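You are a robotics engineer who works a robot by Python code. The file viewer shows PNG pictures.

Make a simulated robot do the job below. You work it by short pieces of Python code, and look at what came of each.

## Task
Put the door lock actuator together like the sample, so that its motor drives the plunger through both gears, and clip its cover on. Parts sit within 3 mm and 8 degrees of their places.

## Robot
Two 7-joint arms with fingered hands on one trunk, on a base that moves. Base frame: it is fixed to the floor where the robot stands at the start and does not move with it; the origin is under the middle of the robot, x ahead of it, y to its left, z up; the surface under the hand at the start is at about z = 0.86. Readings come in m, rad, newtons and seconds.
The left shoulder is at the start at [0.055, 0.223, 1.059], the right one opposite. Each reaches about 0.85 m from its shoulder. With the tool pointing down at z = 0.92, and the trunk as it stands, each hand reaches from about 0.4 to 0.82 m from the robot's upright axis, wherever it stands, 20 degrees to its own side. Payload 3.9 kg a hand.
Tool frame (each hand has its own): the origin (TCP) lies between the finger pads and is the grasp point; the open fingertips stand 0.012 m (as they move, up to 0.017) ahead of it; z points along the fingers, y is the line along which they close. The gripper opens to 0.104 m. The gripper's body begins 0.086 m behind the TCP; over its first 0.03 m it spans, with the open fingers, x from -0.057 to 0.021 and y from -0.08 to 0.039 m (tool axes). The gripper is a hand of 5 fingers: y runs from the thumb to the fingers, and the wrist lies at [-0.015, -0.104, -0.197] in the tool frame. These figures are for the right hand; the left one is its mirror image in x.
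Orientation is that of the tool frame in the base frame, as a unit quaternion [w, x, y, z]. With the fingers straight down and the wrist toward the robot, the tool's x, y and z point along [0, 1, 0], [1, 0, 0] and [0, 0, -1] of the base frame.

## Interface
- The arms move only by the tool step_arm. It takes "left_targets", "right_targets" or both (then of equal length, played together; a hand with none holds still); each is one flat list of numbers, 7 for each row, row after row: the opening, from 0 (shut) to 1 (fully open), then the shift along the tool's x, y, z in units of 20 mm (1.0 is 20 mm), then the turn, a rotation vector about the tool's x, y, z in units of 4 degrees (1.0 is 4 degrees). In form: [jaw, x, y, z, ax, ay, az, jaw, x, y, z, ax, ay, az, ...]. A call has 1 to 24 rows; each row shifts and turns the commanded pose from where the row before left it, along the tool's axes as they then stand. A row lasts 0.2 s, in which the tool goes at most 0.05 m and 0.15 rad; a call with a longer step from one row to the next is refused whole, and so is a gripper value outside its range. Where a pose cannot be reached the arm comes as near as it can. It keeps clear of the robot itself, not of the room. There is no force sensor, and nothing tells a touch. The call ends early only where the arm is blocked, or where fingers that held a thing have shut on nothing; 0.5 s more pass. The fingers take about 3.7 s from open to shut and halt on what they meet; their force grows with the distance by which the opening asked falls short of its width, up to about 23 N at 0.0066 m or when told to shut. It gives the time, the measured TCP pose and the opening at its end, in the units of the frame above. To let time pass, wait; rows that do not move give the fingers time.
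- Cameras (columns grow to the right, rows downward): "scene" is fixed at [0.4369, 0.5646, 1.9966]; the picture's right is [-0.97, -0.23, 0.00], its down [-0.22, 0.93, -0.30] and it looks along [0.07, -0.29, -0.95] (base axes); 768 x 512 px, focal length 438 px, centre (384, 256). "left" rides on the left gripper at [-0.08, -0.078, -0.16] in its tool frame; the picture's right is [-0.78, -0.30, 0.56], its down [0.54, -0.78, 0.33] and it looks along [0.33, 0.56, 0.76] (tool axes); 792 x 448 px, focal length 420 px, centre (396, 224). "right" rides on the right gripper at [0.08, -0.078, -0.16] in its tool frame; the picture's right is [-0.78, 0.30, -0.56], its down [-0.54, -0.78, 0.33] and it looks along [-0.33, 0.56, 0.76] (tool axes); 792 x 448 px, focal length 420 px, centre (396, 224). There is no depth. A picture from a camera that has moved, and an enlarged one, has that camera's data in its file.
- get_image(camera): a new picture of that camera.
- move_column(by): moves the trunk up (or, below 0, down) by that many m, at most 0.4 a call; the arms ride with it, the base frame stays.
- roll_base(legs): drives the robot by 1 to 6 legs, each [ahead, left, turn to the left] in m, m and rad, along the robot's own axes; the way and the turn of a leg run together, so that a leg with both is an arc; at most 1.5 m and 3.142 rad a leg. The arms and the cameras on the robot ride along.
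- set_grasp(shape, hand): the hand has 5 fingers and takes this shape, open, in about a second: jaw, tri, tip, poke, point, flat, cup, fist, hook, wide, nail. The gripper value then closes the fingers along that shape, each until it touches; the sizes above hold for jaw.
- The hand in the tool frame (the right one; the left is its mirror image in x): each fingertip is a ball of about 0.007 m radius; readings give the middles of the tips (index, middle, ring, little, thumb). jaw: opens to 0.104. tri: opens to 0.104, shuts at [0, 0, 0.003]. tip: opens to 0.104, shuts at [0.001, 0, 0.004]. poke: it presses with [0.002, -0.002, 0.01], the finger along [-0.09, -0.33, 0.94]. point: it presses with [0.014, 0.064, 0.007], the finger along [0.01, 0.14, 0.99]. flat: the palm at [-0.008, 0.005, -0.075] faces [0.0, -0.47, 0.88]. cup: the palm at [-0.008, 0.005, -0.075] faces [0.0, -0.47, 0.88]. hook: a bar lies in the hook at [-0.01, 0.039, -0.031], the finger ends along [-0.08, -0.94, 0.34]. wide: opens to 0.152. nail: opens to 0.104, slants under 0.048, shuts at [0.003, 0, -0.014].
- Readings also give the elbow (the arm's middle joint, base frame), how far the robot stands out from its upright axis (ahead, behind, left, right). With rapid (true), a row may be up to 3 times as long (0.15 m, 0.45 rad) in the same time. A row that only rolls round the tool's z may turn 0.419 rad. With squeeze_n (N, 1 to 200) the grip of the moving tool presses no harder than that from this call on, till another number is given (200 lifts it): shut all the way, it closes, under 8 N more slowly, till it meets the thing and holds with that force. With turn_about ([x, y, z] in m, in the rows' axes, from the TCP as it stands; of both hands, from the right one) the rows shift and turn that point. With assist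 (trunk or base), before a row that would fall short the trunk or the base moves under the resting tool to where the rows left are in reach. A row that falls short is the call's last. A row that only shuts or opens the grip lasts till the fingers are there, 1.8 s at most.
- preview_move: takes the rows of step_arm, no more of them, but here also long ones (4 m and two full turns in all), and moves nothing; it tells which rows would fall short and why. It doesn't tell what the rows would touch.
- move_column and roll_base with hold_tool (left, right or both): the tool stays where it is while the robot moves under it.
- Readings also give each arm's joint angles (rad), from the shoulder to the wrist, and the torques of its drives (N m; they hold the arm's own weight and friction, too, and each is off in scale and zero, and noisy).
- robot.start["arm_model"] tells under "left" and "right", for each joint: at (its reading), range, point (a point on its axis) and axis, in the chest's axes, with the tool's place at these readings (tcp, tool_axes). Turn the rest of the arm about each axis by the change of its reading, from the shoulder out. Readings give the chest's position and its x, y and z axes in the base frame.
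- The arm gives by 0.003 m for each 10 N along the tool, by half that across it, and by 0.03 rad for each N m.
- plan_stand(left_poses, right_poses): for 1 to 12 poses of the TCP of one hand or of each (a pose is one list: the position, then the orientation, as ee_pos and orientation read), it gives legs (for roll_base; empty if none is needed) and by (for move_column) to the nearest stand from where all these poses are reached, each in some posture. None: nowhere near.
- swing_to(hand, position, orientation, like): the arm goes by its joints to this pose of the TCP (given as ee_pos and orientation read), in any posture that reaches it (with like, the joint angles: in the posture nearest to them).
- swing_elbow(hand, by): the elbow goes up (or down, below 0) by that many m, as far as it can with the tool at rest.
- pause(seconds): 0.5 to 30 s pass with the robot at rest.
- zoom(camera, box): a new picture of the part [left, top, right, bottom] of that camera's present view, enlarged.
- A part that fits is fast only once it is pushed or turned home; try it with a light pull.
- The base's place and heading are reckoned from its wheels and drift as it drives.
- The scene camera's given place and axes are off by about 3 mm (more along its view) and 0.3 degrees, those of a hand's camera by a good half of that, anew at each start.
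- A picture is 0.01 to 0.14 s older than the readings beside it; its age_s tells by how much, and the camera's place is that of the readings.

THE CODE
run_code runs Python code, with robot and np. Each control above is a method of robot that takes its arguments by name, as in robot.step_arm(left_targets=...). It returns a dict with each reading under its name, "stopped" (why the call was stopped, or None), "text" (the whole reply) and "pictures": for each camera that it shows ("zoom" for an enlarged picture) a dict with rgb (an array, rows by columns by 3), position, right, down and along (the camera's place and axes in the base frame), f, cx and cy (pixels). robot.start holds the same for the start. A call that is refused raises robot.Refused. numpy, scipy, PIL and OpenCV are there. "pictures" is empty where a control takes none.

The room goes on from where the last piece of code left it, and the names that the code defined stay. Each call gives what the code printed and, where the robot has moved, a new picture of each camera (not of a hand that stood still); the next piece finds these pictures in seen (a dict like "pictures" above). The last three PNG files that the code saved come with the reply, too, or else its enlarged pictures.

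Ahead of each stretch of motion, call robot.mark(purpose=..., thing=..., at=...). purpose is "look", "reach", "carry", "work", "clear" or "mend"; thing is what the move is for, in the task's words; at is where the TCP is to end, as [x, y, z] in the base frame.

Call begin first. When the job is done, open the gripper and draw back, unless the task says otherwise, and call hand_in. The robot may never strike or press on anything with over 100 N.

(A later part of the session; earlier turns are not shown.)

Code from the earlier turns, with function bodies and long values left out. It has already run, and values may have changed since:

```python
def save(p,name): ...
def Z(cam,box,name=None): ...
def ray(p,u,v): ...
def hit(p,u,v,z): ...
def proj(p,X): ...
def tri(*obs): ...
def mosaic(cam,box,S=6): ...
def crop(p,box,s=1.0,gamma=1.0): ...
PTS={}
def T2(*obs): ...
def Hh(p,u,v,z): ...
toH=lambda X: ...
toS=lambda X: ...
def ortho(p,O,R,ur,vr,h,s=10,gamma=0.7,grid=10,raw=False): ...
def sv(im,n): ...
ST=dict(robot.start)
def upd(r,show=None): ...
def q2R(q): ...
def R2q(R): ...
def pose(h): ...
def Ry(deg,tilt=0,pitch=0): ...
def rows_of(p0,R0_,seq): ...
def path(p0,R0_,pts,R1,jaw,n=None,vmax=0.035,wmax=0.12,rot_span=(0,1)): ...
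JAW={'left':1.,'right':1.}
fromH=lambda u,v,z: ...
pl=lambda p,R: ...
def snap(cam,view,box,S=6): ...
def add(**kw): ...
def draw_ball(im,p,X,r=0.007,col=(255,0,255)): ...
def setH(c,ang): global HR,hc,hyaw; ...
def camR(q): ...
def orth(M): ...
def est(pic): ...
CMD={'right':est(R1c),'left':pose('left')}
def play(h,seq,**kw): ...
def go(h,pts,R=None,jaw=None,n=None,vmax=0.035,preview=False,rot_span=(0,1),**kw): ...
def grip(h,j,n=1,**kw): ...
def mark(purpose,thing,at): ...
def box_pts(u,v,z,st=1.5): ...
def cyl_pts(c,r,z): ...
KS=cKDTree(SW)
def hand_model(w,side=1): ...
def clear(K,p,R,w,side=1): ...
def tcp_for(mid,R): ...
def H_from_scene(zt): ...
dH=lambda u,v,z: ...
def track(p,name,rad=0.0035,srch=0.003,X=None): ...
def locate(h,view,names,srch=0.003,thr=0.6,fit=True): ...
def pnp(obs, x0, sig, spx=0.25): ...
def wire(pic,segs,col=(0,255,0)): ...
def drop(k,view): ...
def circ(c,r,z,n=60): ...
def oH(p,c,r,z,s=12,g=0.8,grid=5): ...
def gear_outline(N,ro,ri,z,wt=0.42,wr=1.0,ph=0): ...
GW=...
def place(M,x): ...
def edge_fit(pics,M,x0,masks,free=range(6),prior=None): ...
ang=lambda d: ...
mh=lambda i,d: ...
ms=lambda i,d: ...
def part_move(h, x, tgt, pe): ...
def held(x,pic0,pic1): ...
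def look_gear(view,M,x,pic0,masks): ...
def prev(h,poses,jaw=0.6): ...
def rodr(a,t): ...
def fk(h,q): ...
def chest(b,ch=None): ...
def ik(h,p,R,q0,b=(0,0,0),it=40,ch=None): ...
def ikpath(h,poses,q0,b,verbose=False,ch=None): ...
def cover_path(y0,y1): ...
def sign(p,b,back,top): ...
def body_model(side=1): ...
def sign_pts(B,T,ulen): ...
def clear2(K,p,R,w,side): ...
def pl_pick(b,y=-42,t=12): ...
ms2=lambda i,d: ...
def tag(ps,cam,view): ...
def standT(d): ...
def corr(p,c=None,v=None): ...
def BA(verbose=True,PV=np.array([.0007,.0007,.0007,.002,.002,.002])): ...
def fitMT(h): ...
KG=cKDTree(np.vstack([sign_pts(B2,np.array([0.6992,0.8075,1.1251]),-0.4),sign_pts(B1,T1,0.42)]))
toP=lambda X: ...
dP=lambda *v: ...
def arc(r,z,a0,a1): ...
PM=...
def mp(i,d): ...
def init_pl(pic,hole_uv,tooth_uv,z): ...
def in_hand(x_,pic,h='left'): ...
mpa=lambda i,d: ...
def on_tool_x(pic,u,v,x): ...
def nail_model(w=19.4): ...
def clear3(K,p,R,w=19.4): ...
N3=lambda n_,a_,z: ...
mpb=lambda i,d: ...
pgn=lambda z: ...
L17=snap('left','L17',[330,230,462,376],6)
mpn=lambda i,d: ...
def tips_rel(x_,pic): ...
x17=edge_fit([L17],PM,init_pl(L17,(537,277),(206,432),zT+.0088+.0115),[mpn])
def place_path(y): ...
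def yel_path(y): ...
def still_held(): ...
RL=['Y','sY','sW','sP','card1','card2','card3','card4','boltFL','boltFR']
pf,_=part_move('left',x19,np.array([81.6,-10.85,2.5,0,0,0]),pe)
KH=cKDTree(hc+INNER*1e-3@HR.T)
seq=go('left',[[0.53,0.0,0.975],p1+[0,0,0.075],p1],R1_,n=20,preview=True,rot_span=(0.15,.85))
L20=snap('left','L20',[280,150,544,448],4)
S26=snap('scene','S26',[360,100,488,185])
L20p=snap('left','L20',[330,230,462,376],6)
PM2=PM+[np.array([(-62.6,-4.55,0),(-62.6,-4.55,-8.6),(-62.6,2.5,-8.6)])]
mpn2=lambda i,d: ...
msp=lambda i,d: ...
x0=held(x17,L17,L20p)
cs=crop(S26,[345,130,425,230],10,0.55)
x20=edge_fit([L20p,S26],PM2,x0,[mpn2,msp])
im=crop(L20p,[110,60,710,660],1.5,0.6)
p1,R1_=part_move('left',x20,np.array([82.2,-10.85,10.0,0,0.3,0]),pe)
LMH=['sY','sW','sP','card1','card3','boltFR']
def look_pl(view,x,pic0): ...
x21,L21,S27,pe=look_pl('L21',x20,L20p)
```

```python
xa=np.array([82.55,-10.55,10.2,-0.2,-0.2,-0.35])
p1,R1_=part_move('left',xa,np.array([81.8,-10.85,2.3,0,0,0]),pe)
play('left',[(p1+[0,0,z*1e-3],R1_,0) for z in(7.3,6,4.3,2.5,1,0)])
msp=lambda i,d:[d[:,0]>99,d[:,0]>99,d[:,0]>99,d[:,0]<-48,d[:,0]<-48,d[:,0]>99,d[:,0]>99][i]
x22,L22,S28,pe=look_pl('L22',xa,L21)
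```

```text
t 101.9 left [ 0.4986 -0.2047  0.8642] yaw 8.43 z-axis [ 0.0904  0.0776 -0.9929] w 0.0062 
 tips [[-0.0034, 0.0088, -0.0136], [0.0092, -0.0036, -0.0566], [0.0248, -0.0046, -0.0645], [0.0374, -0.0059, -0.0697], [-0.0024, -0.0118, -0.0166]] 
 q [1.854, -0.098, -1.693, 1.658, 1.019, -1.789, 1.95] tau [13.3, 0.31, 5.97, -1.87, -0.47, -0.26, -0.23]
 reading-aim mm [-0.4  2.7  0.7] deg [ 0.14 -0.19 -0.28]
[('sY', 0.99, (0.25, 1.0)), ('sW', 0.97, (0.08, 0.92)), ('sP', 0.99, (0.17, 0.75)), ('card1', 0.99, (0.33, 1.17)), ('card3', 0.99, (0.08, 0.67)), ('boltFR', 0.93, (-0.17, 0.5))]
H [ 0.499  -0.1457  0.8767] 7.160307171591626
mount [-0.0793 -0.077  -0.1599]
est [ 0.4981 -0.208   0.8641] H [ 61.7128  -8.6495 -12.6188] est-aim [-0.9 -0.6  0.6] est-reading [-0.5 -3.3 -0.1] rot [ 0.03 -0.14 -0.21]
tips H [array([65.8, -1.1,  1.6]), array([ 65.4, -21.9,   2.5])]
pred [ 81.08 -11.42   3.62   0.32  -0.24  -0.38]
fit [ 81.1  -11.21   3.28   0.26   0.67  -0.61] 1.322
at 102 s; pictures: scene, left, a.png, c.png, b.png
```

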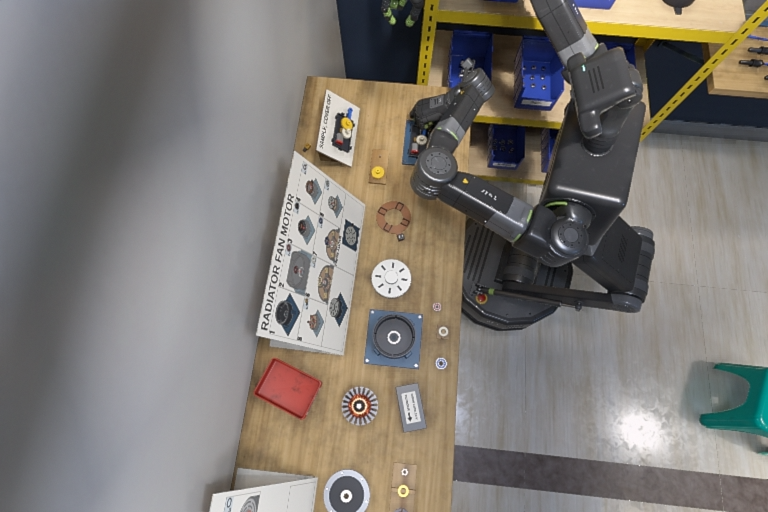

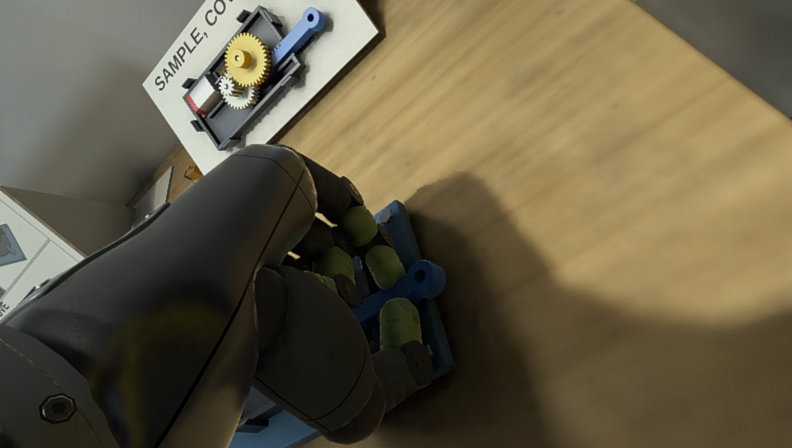

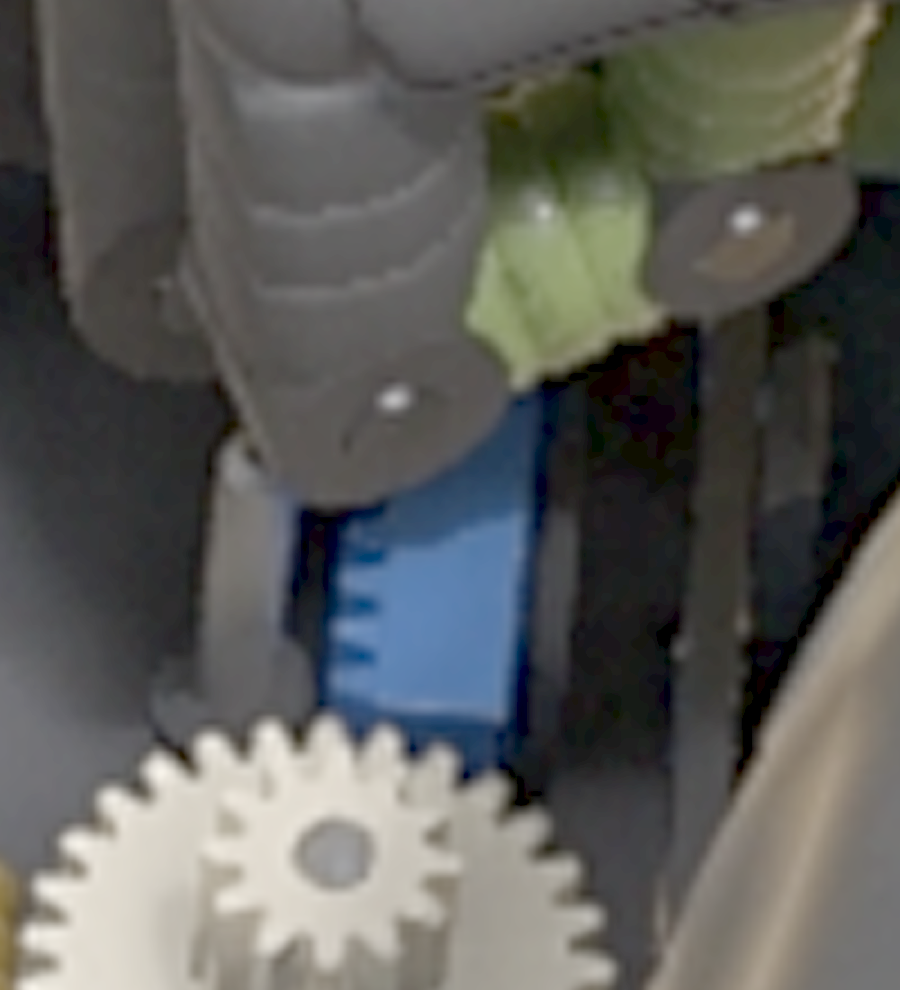

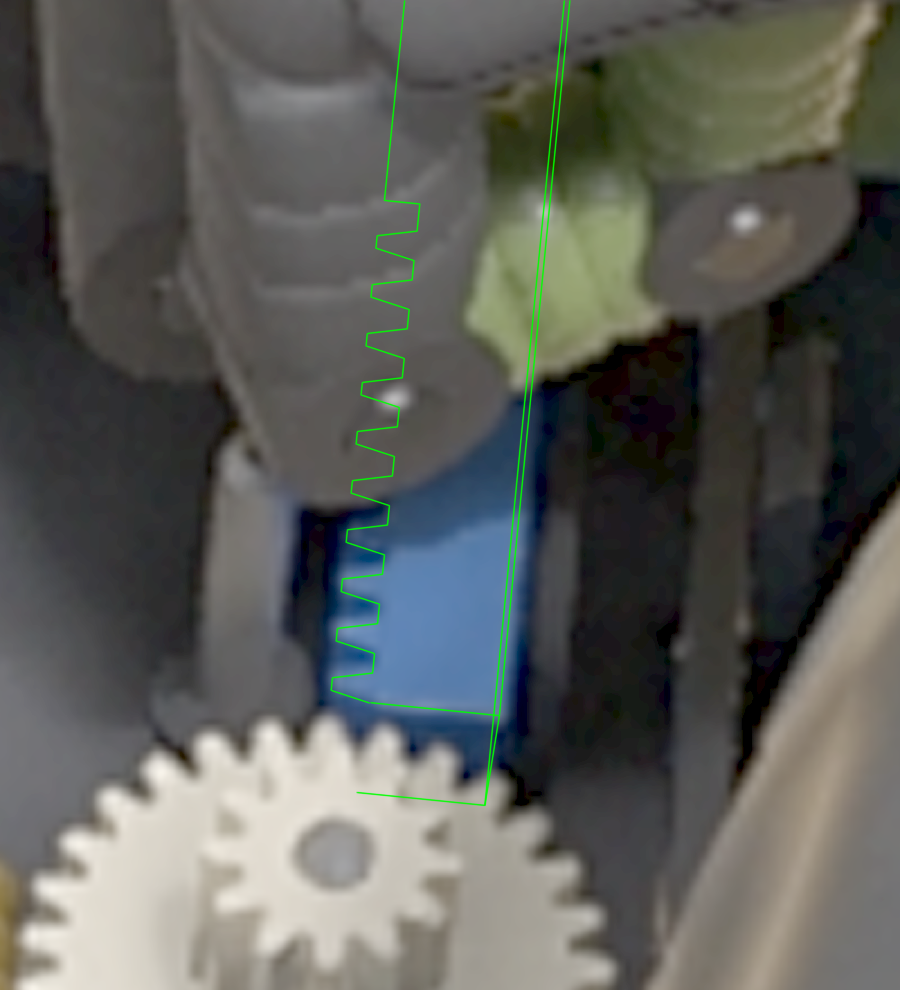

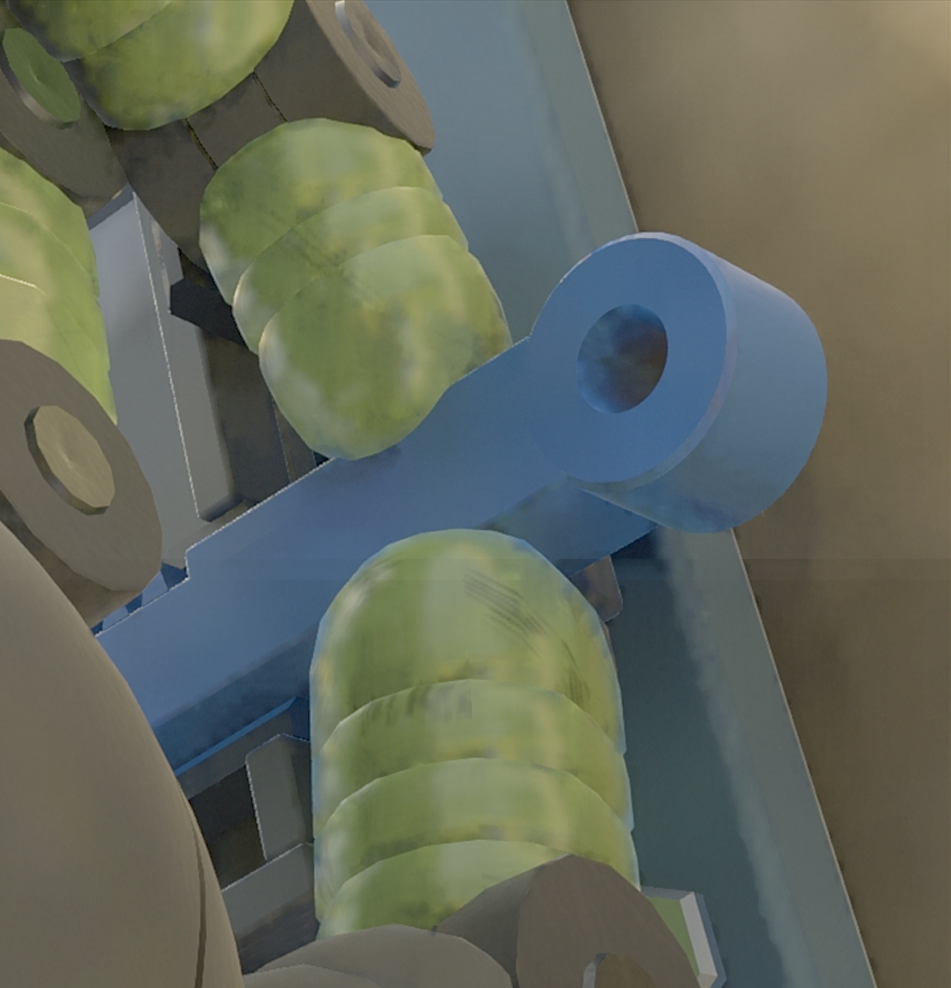

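```python
import inspect
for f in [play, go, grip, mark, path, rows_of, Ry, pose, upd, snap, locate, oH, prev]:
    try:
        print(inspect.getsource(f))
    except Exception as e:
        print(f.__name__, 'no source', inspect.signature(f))
print(JAW, CMD)
```

```text
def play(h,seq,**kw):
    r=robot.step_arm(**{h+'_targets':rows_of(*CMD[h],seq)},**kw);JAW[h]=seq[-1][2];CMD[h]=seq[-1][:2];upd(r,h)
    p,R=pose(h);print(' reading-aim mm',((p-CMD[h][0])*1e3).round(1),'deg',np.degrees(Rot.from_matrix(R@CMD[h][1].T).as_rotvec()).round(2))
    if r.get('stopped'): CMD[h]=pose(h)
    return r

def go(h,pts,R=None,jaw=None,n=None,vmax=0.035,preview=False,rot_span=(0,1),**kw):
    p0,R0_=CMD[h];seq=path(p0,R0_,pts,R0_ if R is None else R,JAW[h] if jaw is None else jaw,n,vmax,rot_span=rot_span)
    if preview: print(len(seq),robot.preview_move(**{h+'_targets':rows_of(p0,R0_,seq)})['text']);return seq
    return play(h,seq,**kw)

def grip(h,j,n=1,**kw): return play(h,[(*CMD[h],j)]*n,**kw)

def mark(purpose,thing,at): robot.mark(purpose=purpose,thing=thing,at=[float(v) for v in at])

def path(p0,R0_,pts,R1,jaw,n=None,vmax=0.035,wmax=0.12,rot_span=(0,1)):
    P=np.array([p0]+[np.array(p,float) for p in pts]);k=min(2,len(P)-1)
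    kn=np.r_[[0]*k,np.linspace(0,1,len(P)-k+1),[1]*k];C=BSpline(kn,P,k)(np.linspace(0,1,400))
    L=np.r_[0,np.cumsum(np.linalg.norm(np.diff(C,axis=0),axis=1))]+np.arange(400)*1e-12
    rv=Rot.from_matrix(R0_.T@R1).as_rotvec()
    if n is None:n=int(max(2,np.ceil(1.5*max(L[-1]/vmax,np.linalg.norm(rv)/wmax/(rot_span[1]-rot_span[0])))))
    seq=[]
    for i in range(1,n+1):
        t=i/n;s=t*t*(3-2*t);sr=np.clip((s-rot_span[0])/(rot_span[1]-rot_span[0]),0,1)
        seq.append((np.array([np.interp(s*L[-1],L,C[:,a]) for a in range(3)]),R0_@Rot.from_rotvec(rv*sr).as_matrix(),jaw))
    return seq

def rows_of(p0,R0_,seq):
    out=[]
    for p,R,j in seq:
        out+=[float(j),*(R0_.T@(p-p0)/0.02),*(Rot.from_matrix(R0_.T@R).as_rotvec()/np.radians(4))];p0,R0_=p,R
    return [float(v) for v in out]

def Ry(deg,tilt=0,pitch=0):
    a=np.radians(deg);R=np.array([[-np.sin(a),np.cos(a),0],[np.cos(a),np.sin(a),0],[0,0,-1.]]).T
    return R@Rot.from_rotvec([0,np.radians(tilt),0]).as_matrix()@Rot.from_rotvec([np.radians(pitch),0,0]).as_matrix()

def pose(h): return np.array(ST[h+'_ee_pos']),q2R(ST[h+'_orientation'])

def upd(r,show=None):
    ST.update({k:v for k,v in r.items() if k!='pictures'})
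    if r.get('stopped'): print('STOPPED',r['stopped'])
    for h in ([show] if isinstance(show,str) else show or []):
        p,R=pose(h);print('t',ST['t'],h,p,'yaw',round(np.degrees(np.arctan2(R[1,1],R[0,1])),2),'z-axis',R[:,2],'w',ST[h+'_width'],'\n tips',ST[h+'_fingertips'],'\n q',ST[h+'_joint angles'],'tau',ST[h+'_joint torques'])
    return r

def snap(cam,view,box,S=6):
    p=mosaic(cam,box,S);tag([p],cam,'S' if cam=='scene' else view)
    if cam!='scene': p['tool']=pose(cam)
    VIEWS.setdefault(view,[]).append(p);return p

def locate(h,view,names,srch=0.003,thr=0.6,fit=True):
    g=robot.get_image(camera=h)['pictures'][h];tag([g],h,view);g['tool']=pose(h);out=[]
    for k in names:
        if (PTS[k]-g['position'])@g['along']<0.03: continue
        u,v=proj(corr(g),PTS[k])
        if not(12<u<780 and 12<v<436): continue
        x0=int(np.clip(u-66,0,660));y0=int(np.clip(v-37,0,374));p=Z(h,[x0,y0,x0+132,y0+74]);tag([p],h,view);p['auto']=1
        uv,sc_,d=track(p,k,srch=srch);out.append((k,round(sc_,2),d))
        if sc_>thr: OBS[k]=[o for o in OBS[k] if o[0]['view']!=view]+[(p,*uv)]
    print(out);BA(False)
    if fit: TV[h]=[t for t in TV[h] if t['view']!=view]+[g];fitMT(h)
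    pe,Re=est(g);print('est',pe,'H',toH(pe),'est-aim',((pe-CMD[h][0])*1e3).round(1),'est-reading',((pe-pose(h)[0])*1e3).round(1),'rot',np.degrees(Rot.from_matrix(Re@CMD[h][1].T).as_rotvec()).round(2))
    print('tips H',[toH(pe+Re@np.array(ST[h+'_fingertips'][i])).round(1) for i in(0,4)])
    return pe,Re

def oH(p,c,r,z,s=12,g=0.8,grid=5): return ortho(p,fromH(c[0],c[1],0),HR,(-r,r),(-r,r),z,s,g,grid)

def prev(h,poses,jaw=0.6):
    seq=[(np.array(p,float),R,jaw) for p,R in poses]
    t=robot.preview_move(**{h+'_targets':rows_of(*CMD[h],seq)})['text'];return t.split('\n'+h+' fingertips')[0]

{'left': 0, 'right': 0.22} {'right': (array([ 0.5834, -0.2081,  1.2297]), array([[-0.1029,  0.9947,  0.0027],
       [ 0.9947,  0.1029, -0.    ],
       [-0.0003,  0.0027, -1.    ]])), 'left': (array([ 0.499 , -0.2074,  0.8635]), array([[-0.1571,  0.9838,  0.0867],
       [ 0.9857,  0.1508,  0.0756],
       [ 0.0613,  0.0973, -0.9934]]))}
at 102 s; pictures: none, as the robot has not moved
```

```python
for c in ['scene','left','right']:
    save(robot.get_image(camera=c)['pictures'][c],c+'_now')
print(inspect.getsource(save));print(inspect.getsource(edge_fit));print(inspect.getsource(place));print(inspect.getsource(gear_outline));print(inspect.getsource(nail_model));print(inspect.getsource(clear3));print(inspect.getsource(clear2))
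print(ST['left_fingertips'],ST['left_width'])
```

```text
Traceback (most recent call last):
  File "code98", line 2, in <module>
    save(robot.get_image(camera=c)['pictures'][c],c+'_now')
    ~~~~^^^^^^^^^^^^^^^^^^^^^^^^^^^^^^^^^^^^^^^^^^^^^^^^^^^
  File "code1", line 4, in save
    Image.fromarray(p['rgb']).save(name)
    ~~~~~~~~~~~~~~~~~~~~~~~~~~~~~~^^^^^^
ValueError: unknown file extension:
at 102 s; pictures: none, as the robot has not moved
```

```python
for c in ['scene','left','right']:
    save(robot.get_image(camera=c)['pictures'][c],c+'_now.png')
print(ST['left_fingertips'],ST['left_width'])
```

```text
[[-0.0034, 0.0088, -0.0136], [0.0092, -0.0036, -0.0566], [0.0248, -0.0046, -0.0645], [0.0374, -0.0059, -0.0697], [-0.0024, -0.0118, -0.0166]] 0.0062
at 102 s; pictures: scene_now.png, left_now.png, right_now.png
```

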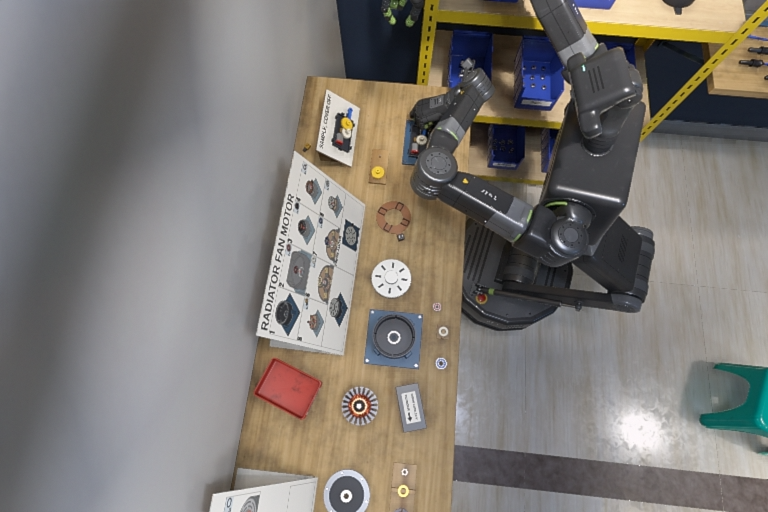

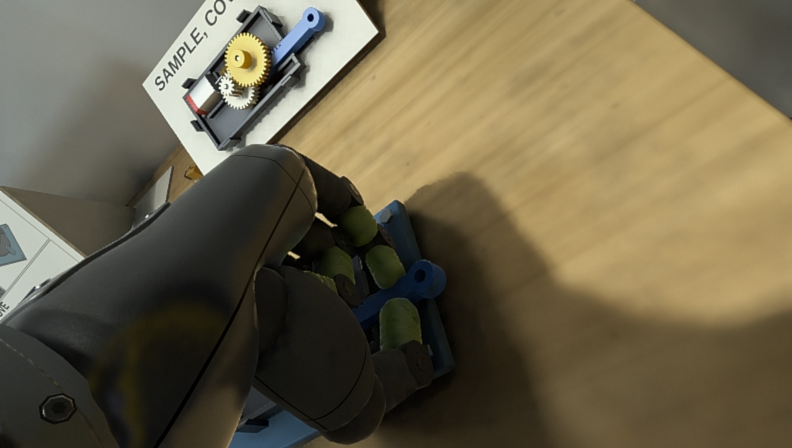

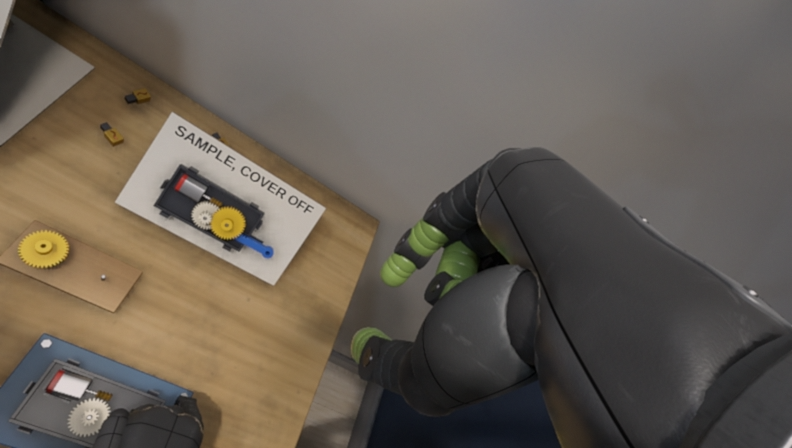

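```python
Yt=PTS['Y'].copy();print(toH(Yt))
tipc=np.array([-0.0028,-0.0013,-0.015])
for yaw in (10,0,-10,-20,-30):
    R=Ry(yaw);pg=fromH(*(toH(Yt)+[0,0,-2]))-R@tipc
    R2=Ry(yaw+10);pp=fromH(23.2,-0.55,19.5)-R2@tipc
    print(yaw,pg,pp,[clear3(K,pg,R,24) for K in (KS,KG,KH)],clear3(KH,pp,R2,24))
    print(prev('left',[(CMD['left'][0]+[0,0,0.04],CMD['left'][1]),(pg+[0,0,0.04],R),(pg,R),(pg+[0,0,0.05],R),(pp+[0,0,0.04],R2),(pp,R2)],0.2)[:600])
```

```text
[-118.3163  109.6542   15.0342]
10 [ 0.5938 -0.0117  0.8747] [ 0.5016 -0.1657  0.8812] [48.8, 50.8, 67.5] 8.9
every row is in reach
0 [ 0.5943 -0.0118  0.8747] [ 0.5021 -0.1658  0.8812] [47.4, 51.1, 73.7] 9.0
every row is in reach
-10 [ 0.5948 -0.0121  0.8747] [ 0.5026 -0.166   0.8812] [47.4, 54.1, 80.6] 7.5
every row is in reach
-20 [ 0.5952 -0.0125  0.8747] [ 0.5031 -0.1663  0.8812] [48.9, 59.4, 87.8] 5.9
every row is in reach
-30 [ 0.5955 -0.0129  0.8747] [ 0.5035 -0.1666  0.8812] [50.8, 64.0, 94.0] 2.7
every row is in reach
at 102 s; pictures: scene
```

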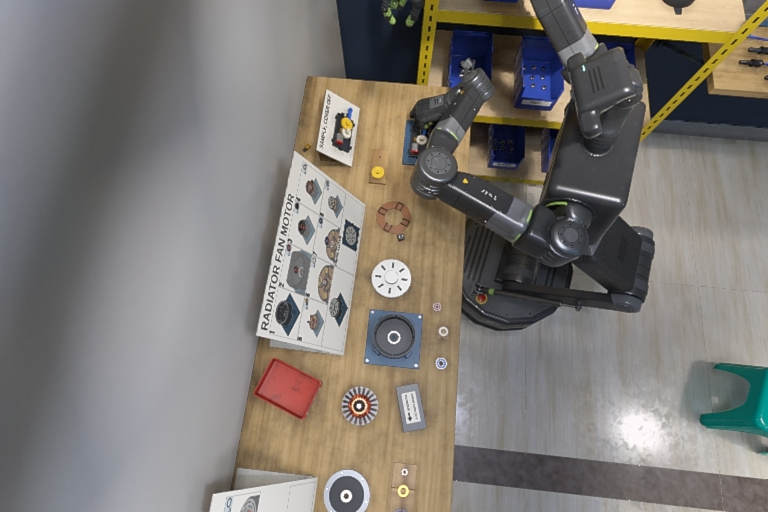

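```python
mark('clear','plunger',CMD['left'][0]+[0,0,0.04])
grip('left',0.19,1)
p=snap('left','L23',[330,230,462,376]);save(p,'a.png')
```

```text
t 103.5 left [ 0.5001 -0.2067  0.8633] yaw 8.43 z-axis [ 0.0891  0.0761 -0.9931] w 0.0212 
 tips [[-0.0026, 0.017, -0.0136], [0.0095, -0.0035, -0.0486], [0.0248, -0.0062, -0.0581], [0.0373, -0.0077, -0.0634], [-0.0022, -0.0179, -0.0147]] 
 q [1.852, -0.099, -1.695, 1.656, 1.018, -1.787, 1.95] tau [14.33, 0.35, 6.74, -1.63, -0.74, -0.39, -0.21]
 reading-aim mm [ 1.1  0.7 -0.2] deg [ 0.05 -0.12 -0.28]
at 103 s; pictures: scene, left, a.png
```

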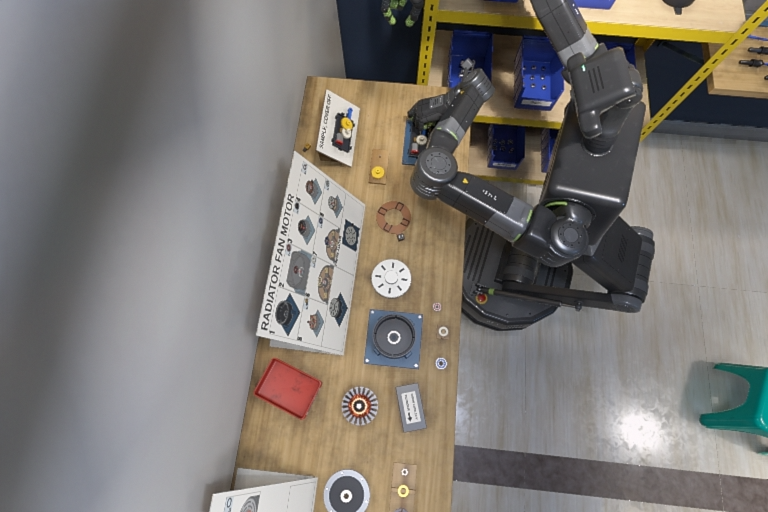

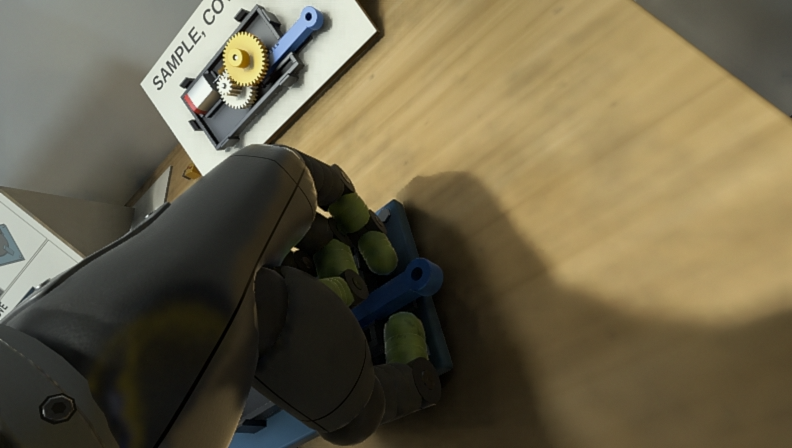

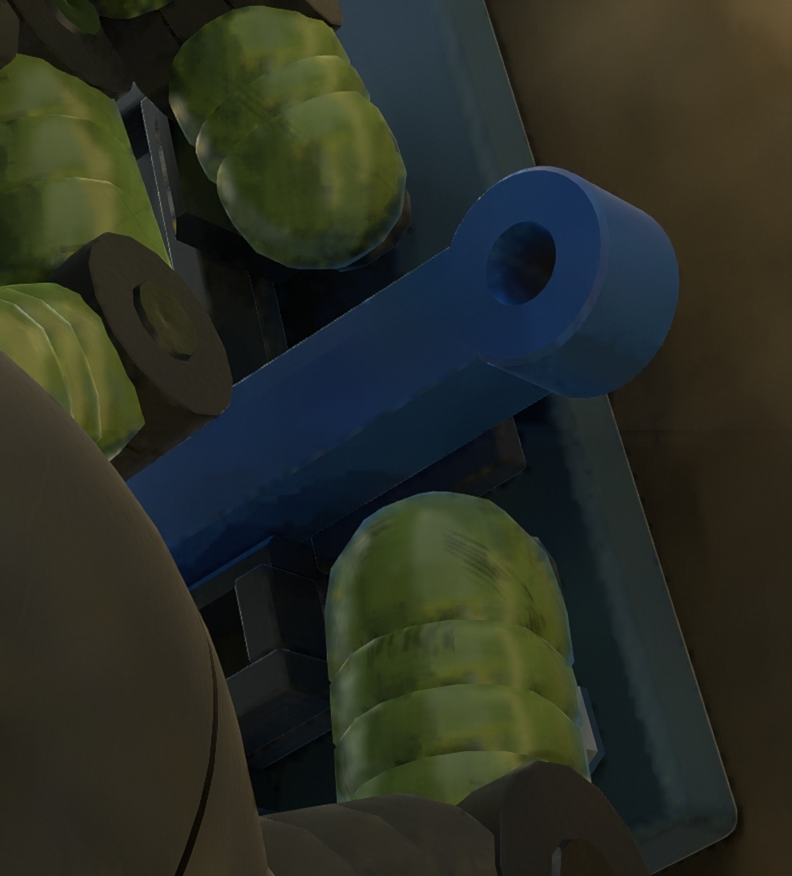

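```python
R=Ry(-3);pg=fromH(*(toH(Yt)+[0,0,-2]))-R@tipc-np.array([-0.001,-0.0025,0])
p0=CMD['left'][0].copy()
mark('reach','yellow gear',pg)
seq=path(p0,CMD['left'][1],[p0+[0,0,0.035],p0+[0,0,0.075],pg+[0,0,0.065],pg+[0,0,0.02]],R,0.21,14,rot_span=(0.15,0.85))
seq=[(p,R_,0.19 if i<4 else 0.22) for i,(p,R_,j) in enumerate(seq)]
print([clear3(KH,p+[-0.001,-0.0025,0],R_,23) for p,R_,j in seq])
play('left',seq)
pe,Re=locate('left','L24',LMH+['card2','card4','boltFL','Y','foot1','t1','t2'])
```

```text
[3.6, 10.6, 27.7, 50.6, 47.4, 46.7, 53.5, 61.1, 68.2, 79.5, 87.8, 88.9, 85.7, 83.7]
t 107.5 left [ 0.597  -0.0073  0.8961] yaw -3.08 z-axis [-0.0013  0.0043 -1.    ] w 0.0231 
 tips [[-0.0013, 0.0182, -0.0135], [0.0095, -0.0035, -0.0486], [0.0243, -0.0065, -0.0554], [0.0372, -0.0085, -0.0621], [-0.0018, -0.0186, -0.0157]] 
 q [1.881, 0.627, -1.625, 1.906, 1.059, -1.424, 1.381] tau [14.96, -1.19, 7.2, -1.67, -0.84, 0.12, -0.14]
 reading-aim mm [1.5 2.1 1.4] deg [ 0.25  0.07 -0.08]
[('card1', 0.97, (0.08, -0.5)), ('card4', 0.76, (0.92, -0.5)), ('boltFL', 0.91, (1.58, -0.0)), ('Y', 0.9, (1.42, -0.25))]
H [ 0.4989 -0.1457  0.8766] 7.161904150973072
mount [-0.0793 -0.0772 -0.16  ]
est [ 0.5952 -0.0106  0.8954] H [-122.0139  112.3836   18.7621] est-aim [-0.3 -1.2  0.7] est-reading [-1.8 -3.3 -0.7] rot [ 0.16 -0.01  0.22]
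tips H [array([-117.6,  130.1,   32.3]), array([-123.4,   93.7,   34.5])]
at 108 s; pictures: scene, left, 630_zoom.png, 631_zoom.png, 632_zoom.png
```

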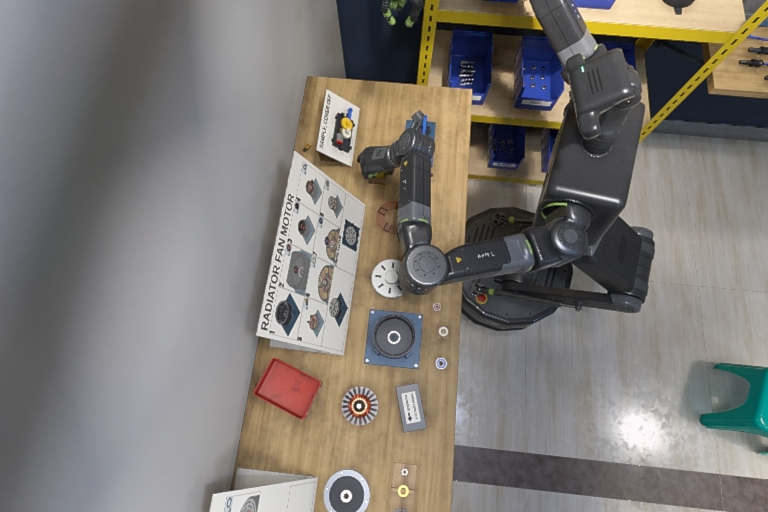

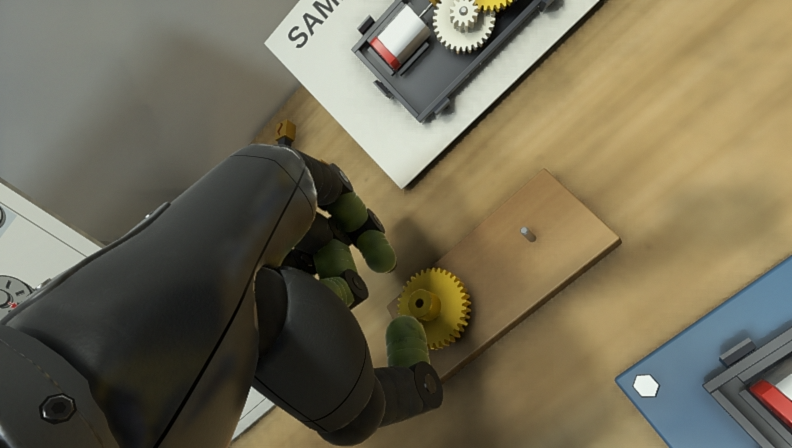

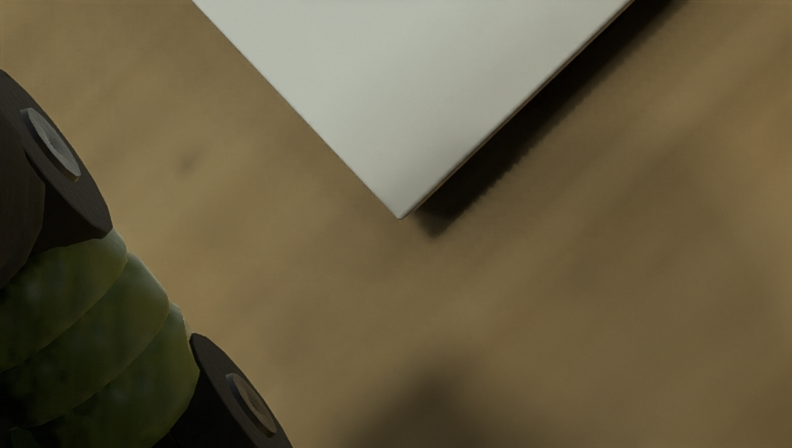

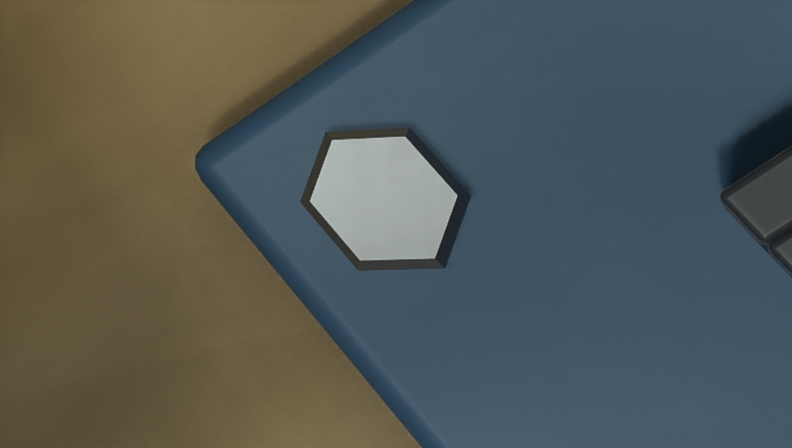

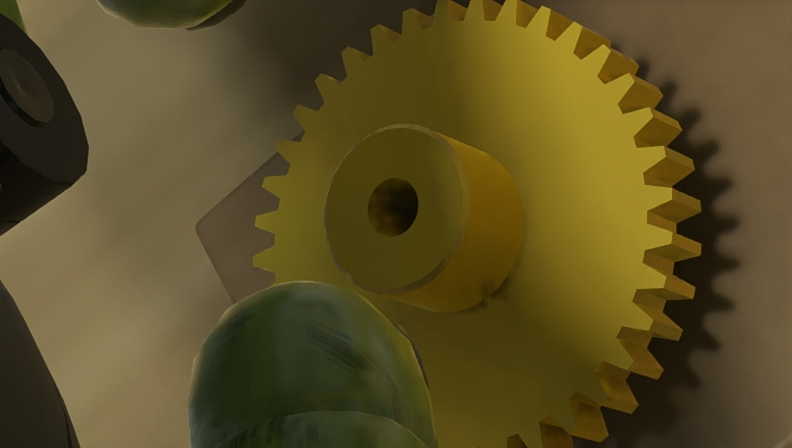

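```python
GY=[circ(0,0,2.2,0),circ(0,0,6.4,0)] if False else None
print([ (m.shape,m[0]) for m in GW])
g=robot.get_image(camera='right')['pictures']['right'];save(g,'r.png')
pl=snap('left','L24',[350,230,482,376]);save(pl,'a.png')
```

```text
[((60, 3), array([2.2, 0. , 0. ])), ((49, 3), array([ 4.6 , -0.95,  0.  ])), ((121, 3), array([ 13.8,  -1. , -12. ])), ((121, 3), array([ 13.8,  -1. , -19. ]))]
at 108 s; pictures: r.png, a.png
```

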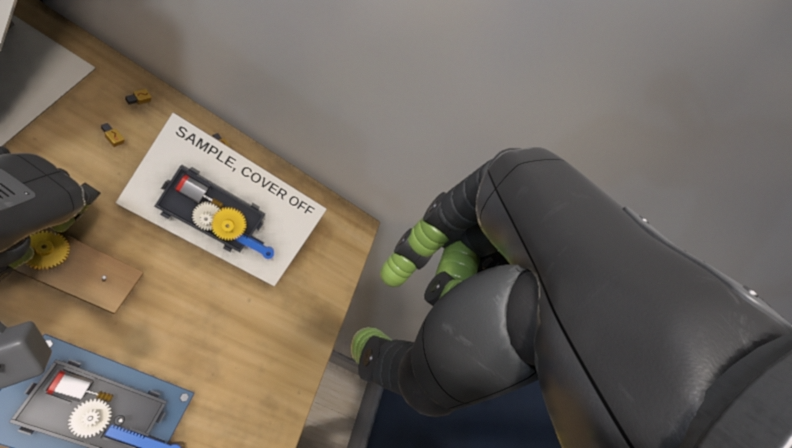

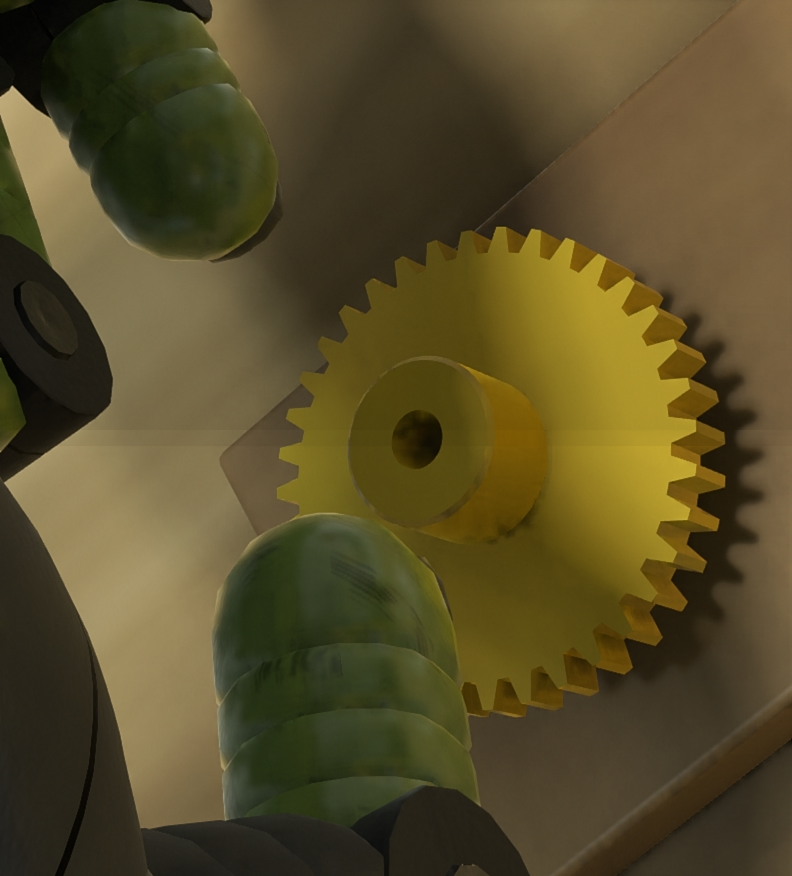

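```python
import copy
GY=[np.array(circ((0,0),2.2,0)),np.array(circ((0,0),6.4,0)),gear_outline(36,18.9,16.8,-9),gear_outline(36,18.9,16.8,-14)]
Yh=toH(PTS['Y']);print(Yh)
cH=toH(corr(pl)['position']);print(cH)
def mky(i,d):
    a=np.degrees(np.arctan2(d[:,1],d[:,0]))
    if i<2: return np.ones(len(d),bool)
    if i==2: return (a>-50)&(a<178)
    return (a>-50)&(a<40)&(np.hypot(d[:,0],d[:,1])>18.6)
xY=edge_fit([pl],GY,np.r_[Yh,0,0,0],[mky],free=[0,1,5])
xY2=edge_fit([pl],GY,xY,[mky])
q=copy.deepcopy(pl);wire(q,place(GY[:3],xY))
for t in [(-2.7,18.5,-14),(-2.1,-18.6,-14.7)]: draw_ball(q['rgb'],q,pe+Re@np.array(t)*1e-3)
per,Rer=locate('right','R26',[k for k in RL if k!='Y'])
pr=snap('right','R26',[10,340,208,448])
save(q,'a.png');save(pr,'b.png')
print('gear in tool',Re.T@(fromH(*xY[:3])-pe)*1e3)
```

```text
[-118.3309  109.7148   15.051 ]
[-56.6153  22.4157 178.3359]
fit [-118.22  109.68   15.05    0.      0.      0.11] 0.619
fit [-118.14  109.57   15.29   -0.02    0.03    0.12] 0.621
[('sY', 0.99, (-1.33, -0.25)), ('sW', 0.98, (-1.33, -0.0)), ('sP', 0.98, (-1.08, -0.0)), ('card1', 0.99, (-1.25, 0.42)), ('card2', 0.99, (-1.0, 0.42)), ('card3', 0.98, (-1.0, -0.08)), ('card4', 0.95, (-1.42, 0.08)), ('boltFL', 0.33, (-3.0, 3.0)), ('boltFR', 0.96, (-0.92, -0.08))]
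H [ 0.499  -0.1456  0.8766] 7.162351830690696
mount [ 0.08   -0.0771 -0.1597]
est [ 0.5827 -0.2122  1.2285] H [ 76.4461  74.699  351.8908] est-aim [-0.7 -4.  -1.2] est-reading [-1.3 -3.1 -0.9] rot [ 0.19 -0.08 -0.02]
tips H [array([ 76.8,  93.4, 347.1]), array([ 75.8,  54.8, 348.8])]
gear in tool [-4.1376 -1.9091  3.7067]
at 108 s; pictures: a.png, b.png
```

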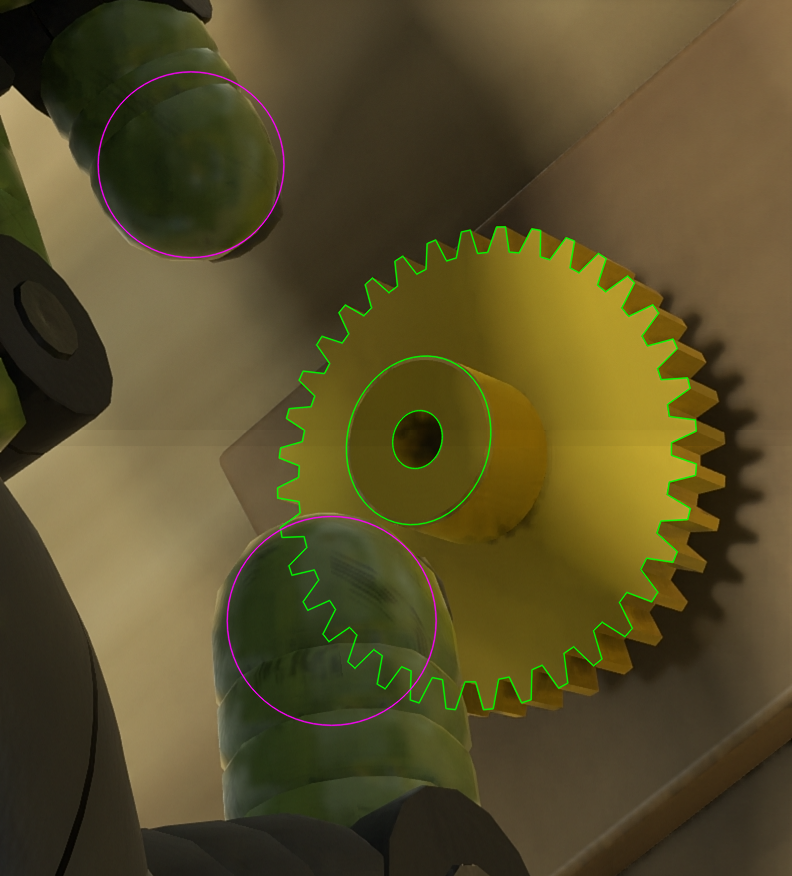

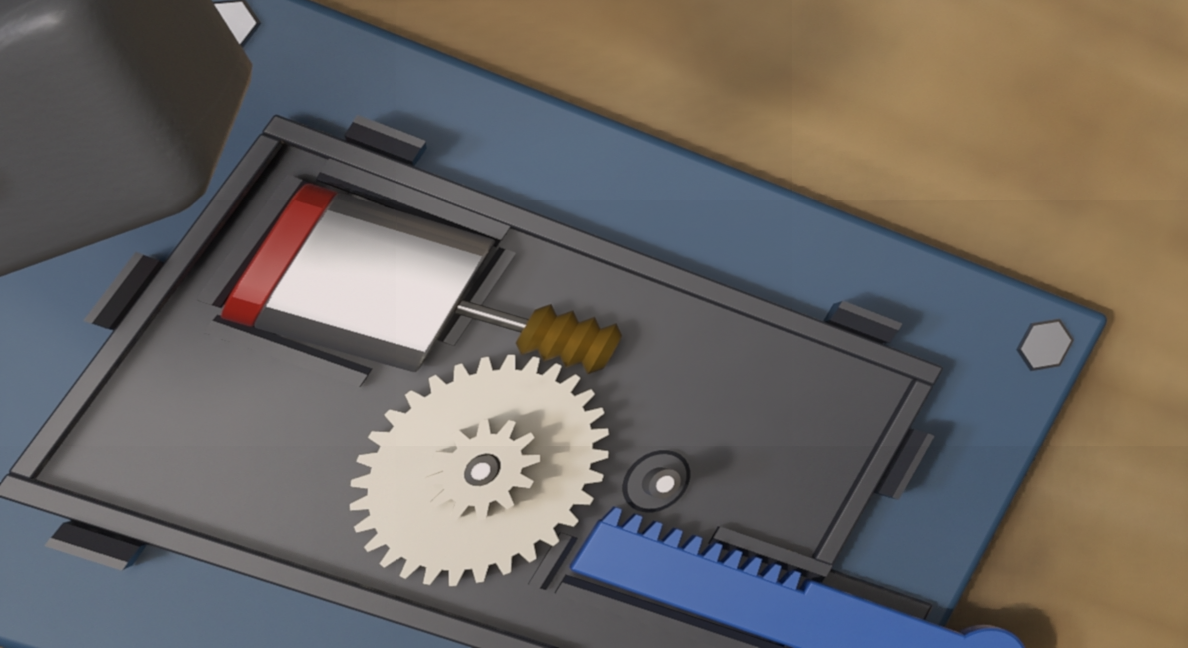

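```python
ps=snap('scene','S29',[380,95,470,155])
allm=lambda i,d:np.ones(len(d),bool)
print([(m.shape,m.min(0),m.max(0)) for m in PM2])
xP=np.array([81.1,-11.0,3.3,0,0,0])
q=copy.deepcopy(pr);wire(q,place(PM2,xP));save(q,'a.png')
q=copy.deepcopy(ps);wire(q,place(PM2,xP));save(q,'b.png')
sv(oH(pr,(40,-5),35,3.0,s=14),'c.png')
```

```text
[((50, 3), array([-2.894 , -2.8985,  0.    ]), array([2.9   , 2.8985, 0.    ])), ((50, 3), array([-5.4389, -7.0978, -0.1   ]), array([ 7.0912,  7.0978, -0.1   ])), ((50, 3), array([ 0. , -7.1, -8.5]), array([ 7.0978,  6.6718, -8.5   ])), ((43, 3), array([-62.6243,   2.55  ,   0.    ]), array([-5.5,  4.7,  0. ])), ((3, 3), array([-62.6 ,  -4.55,   0.  ]), array([-5.5,  2.5,  0. ])), ((2, 3), array([-62.6 ,  -4.55,  -8.6 ]), array([-5.5 , -4.55, -8.6 ])), ((3, 3), array([-62.6 ,  -4.55,  -8.6 ]), array([-62.6,   2.5,   0. ]))]
at 108 s; pictures: a.png, b.png, c.png
```

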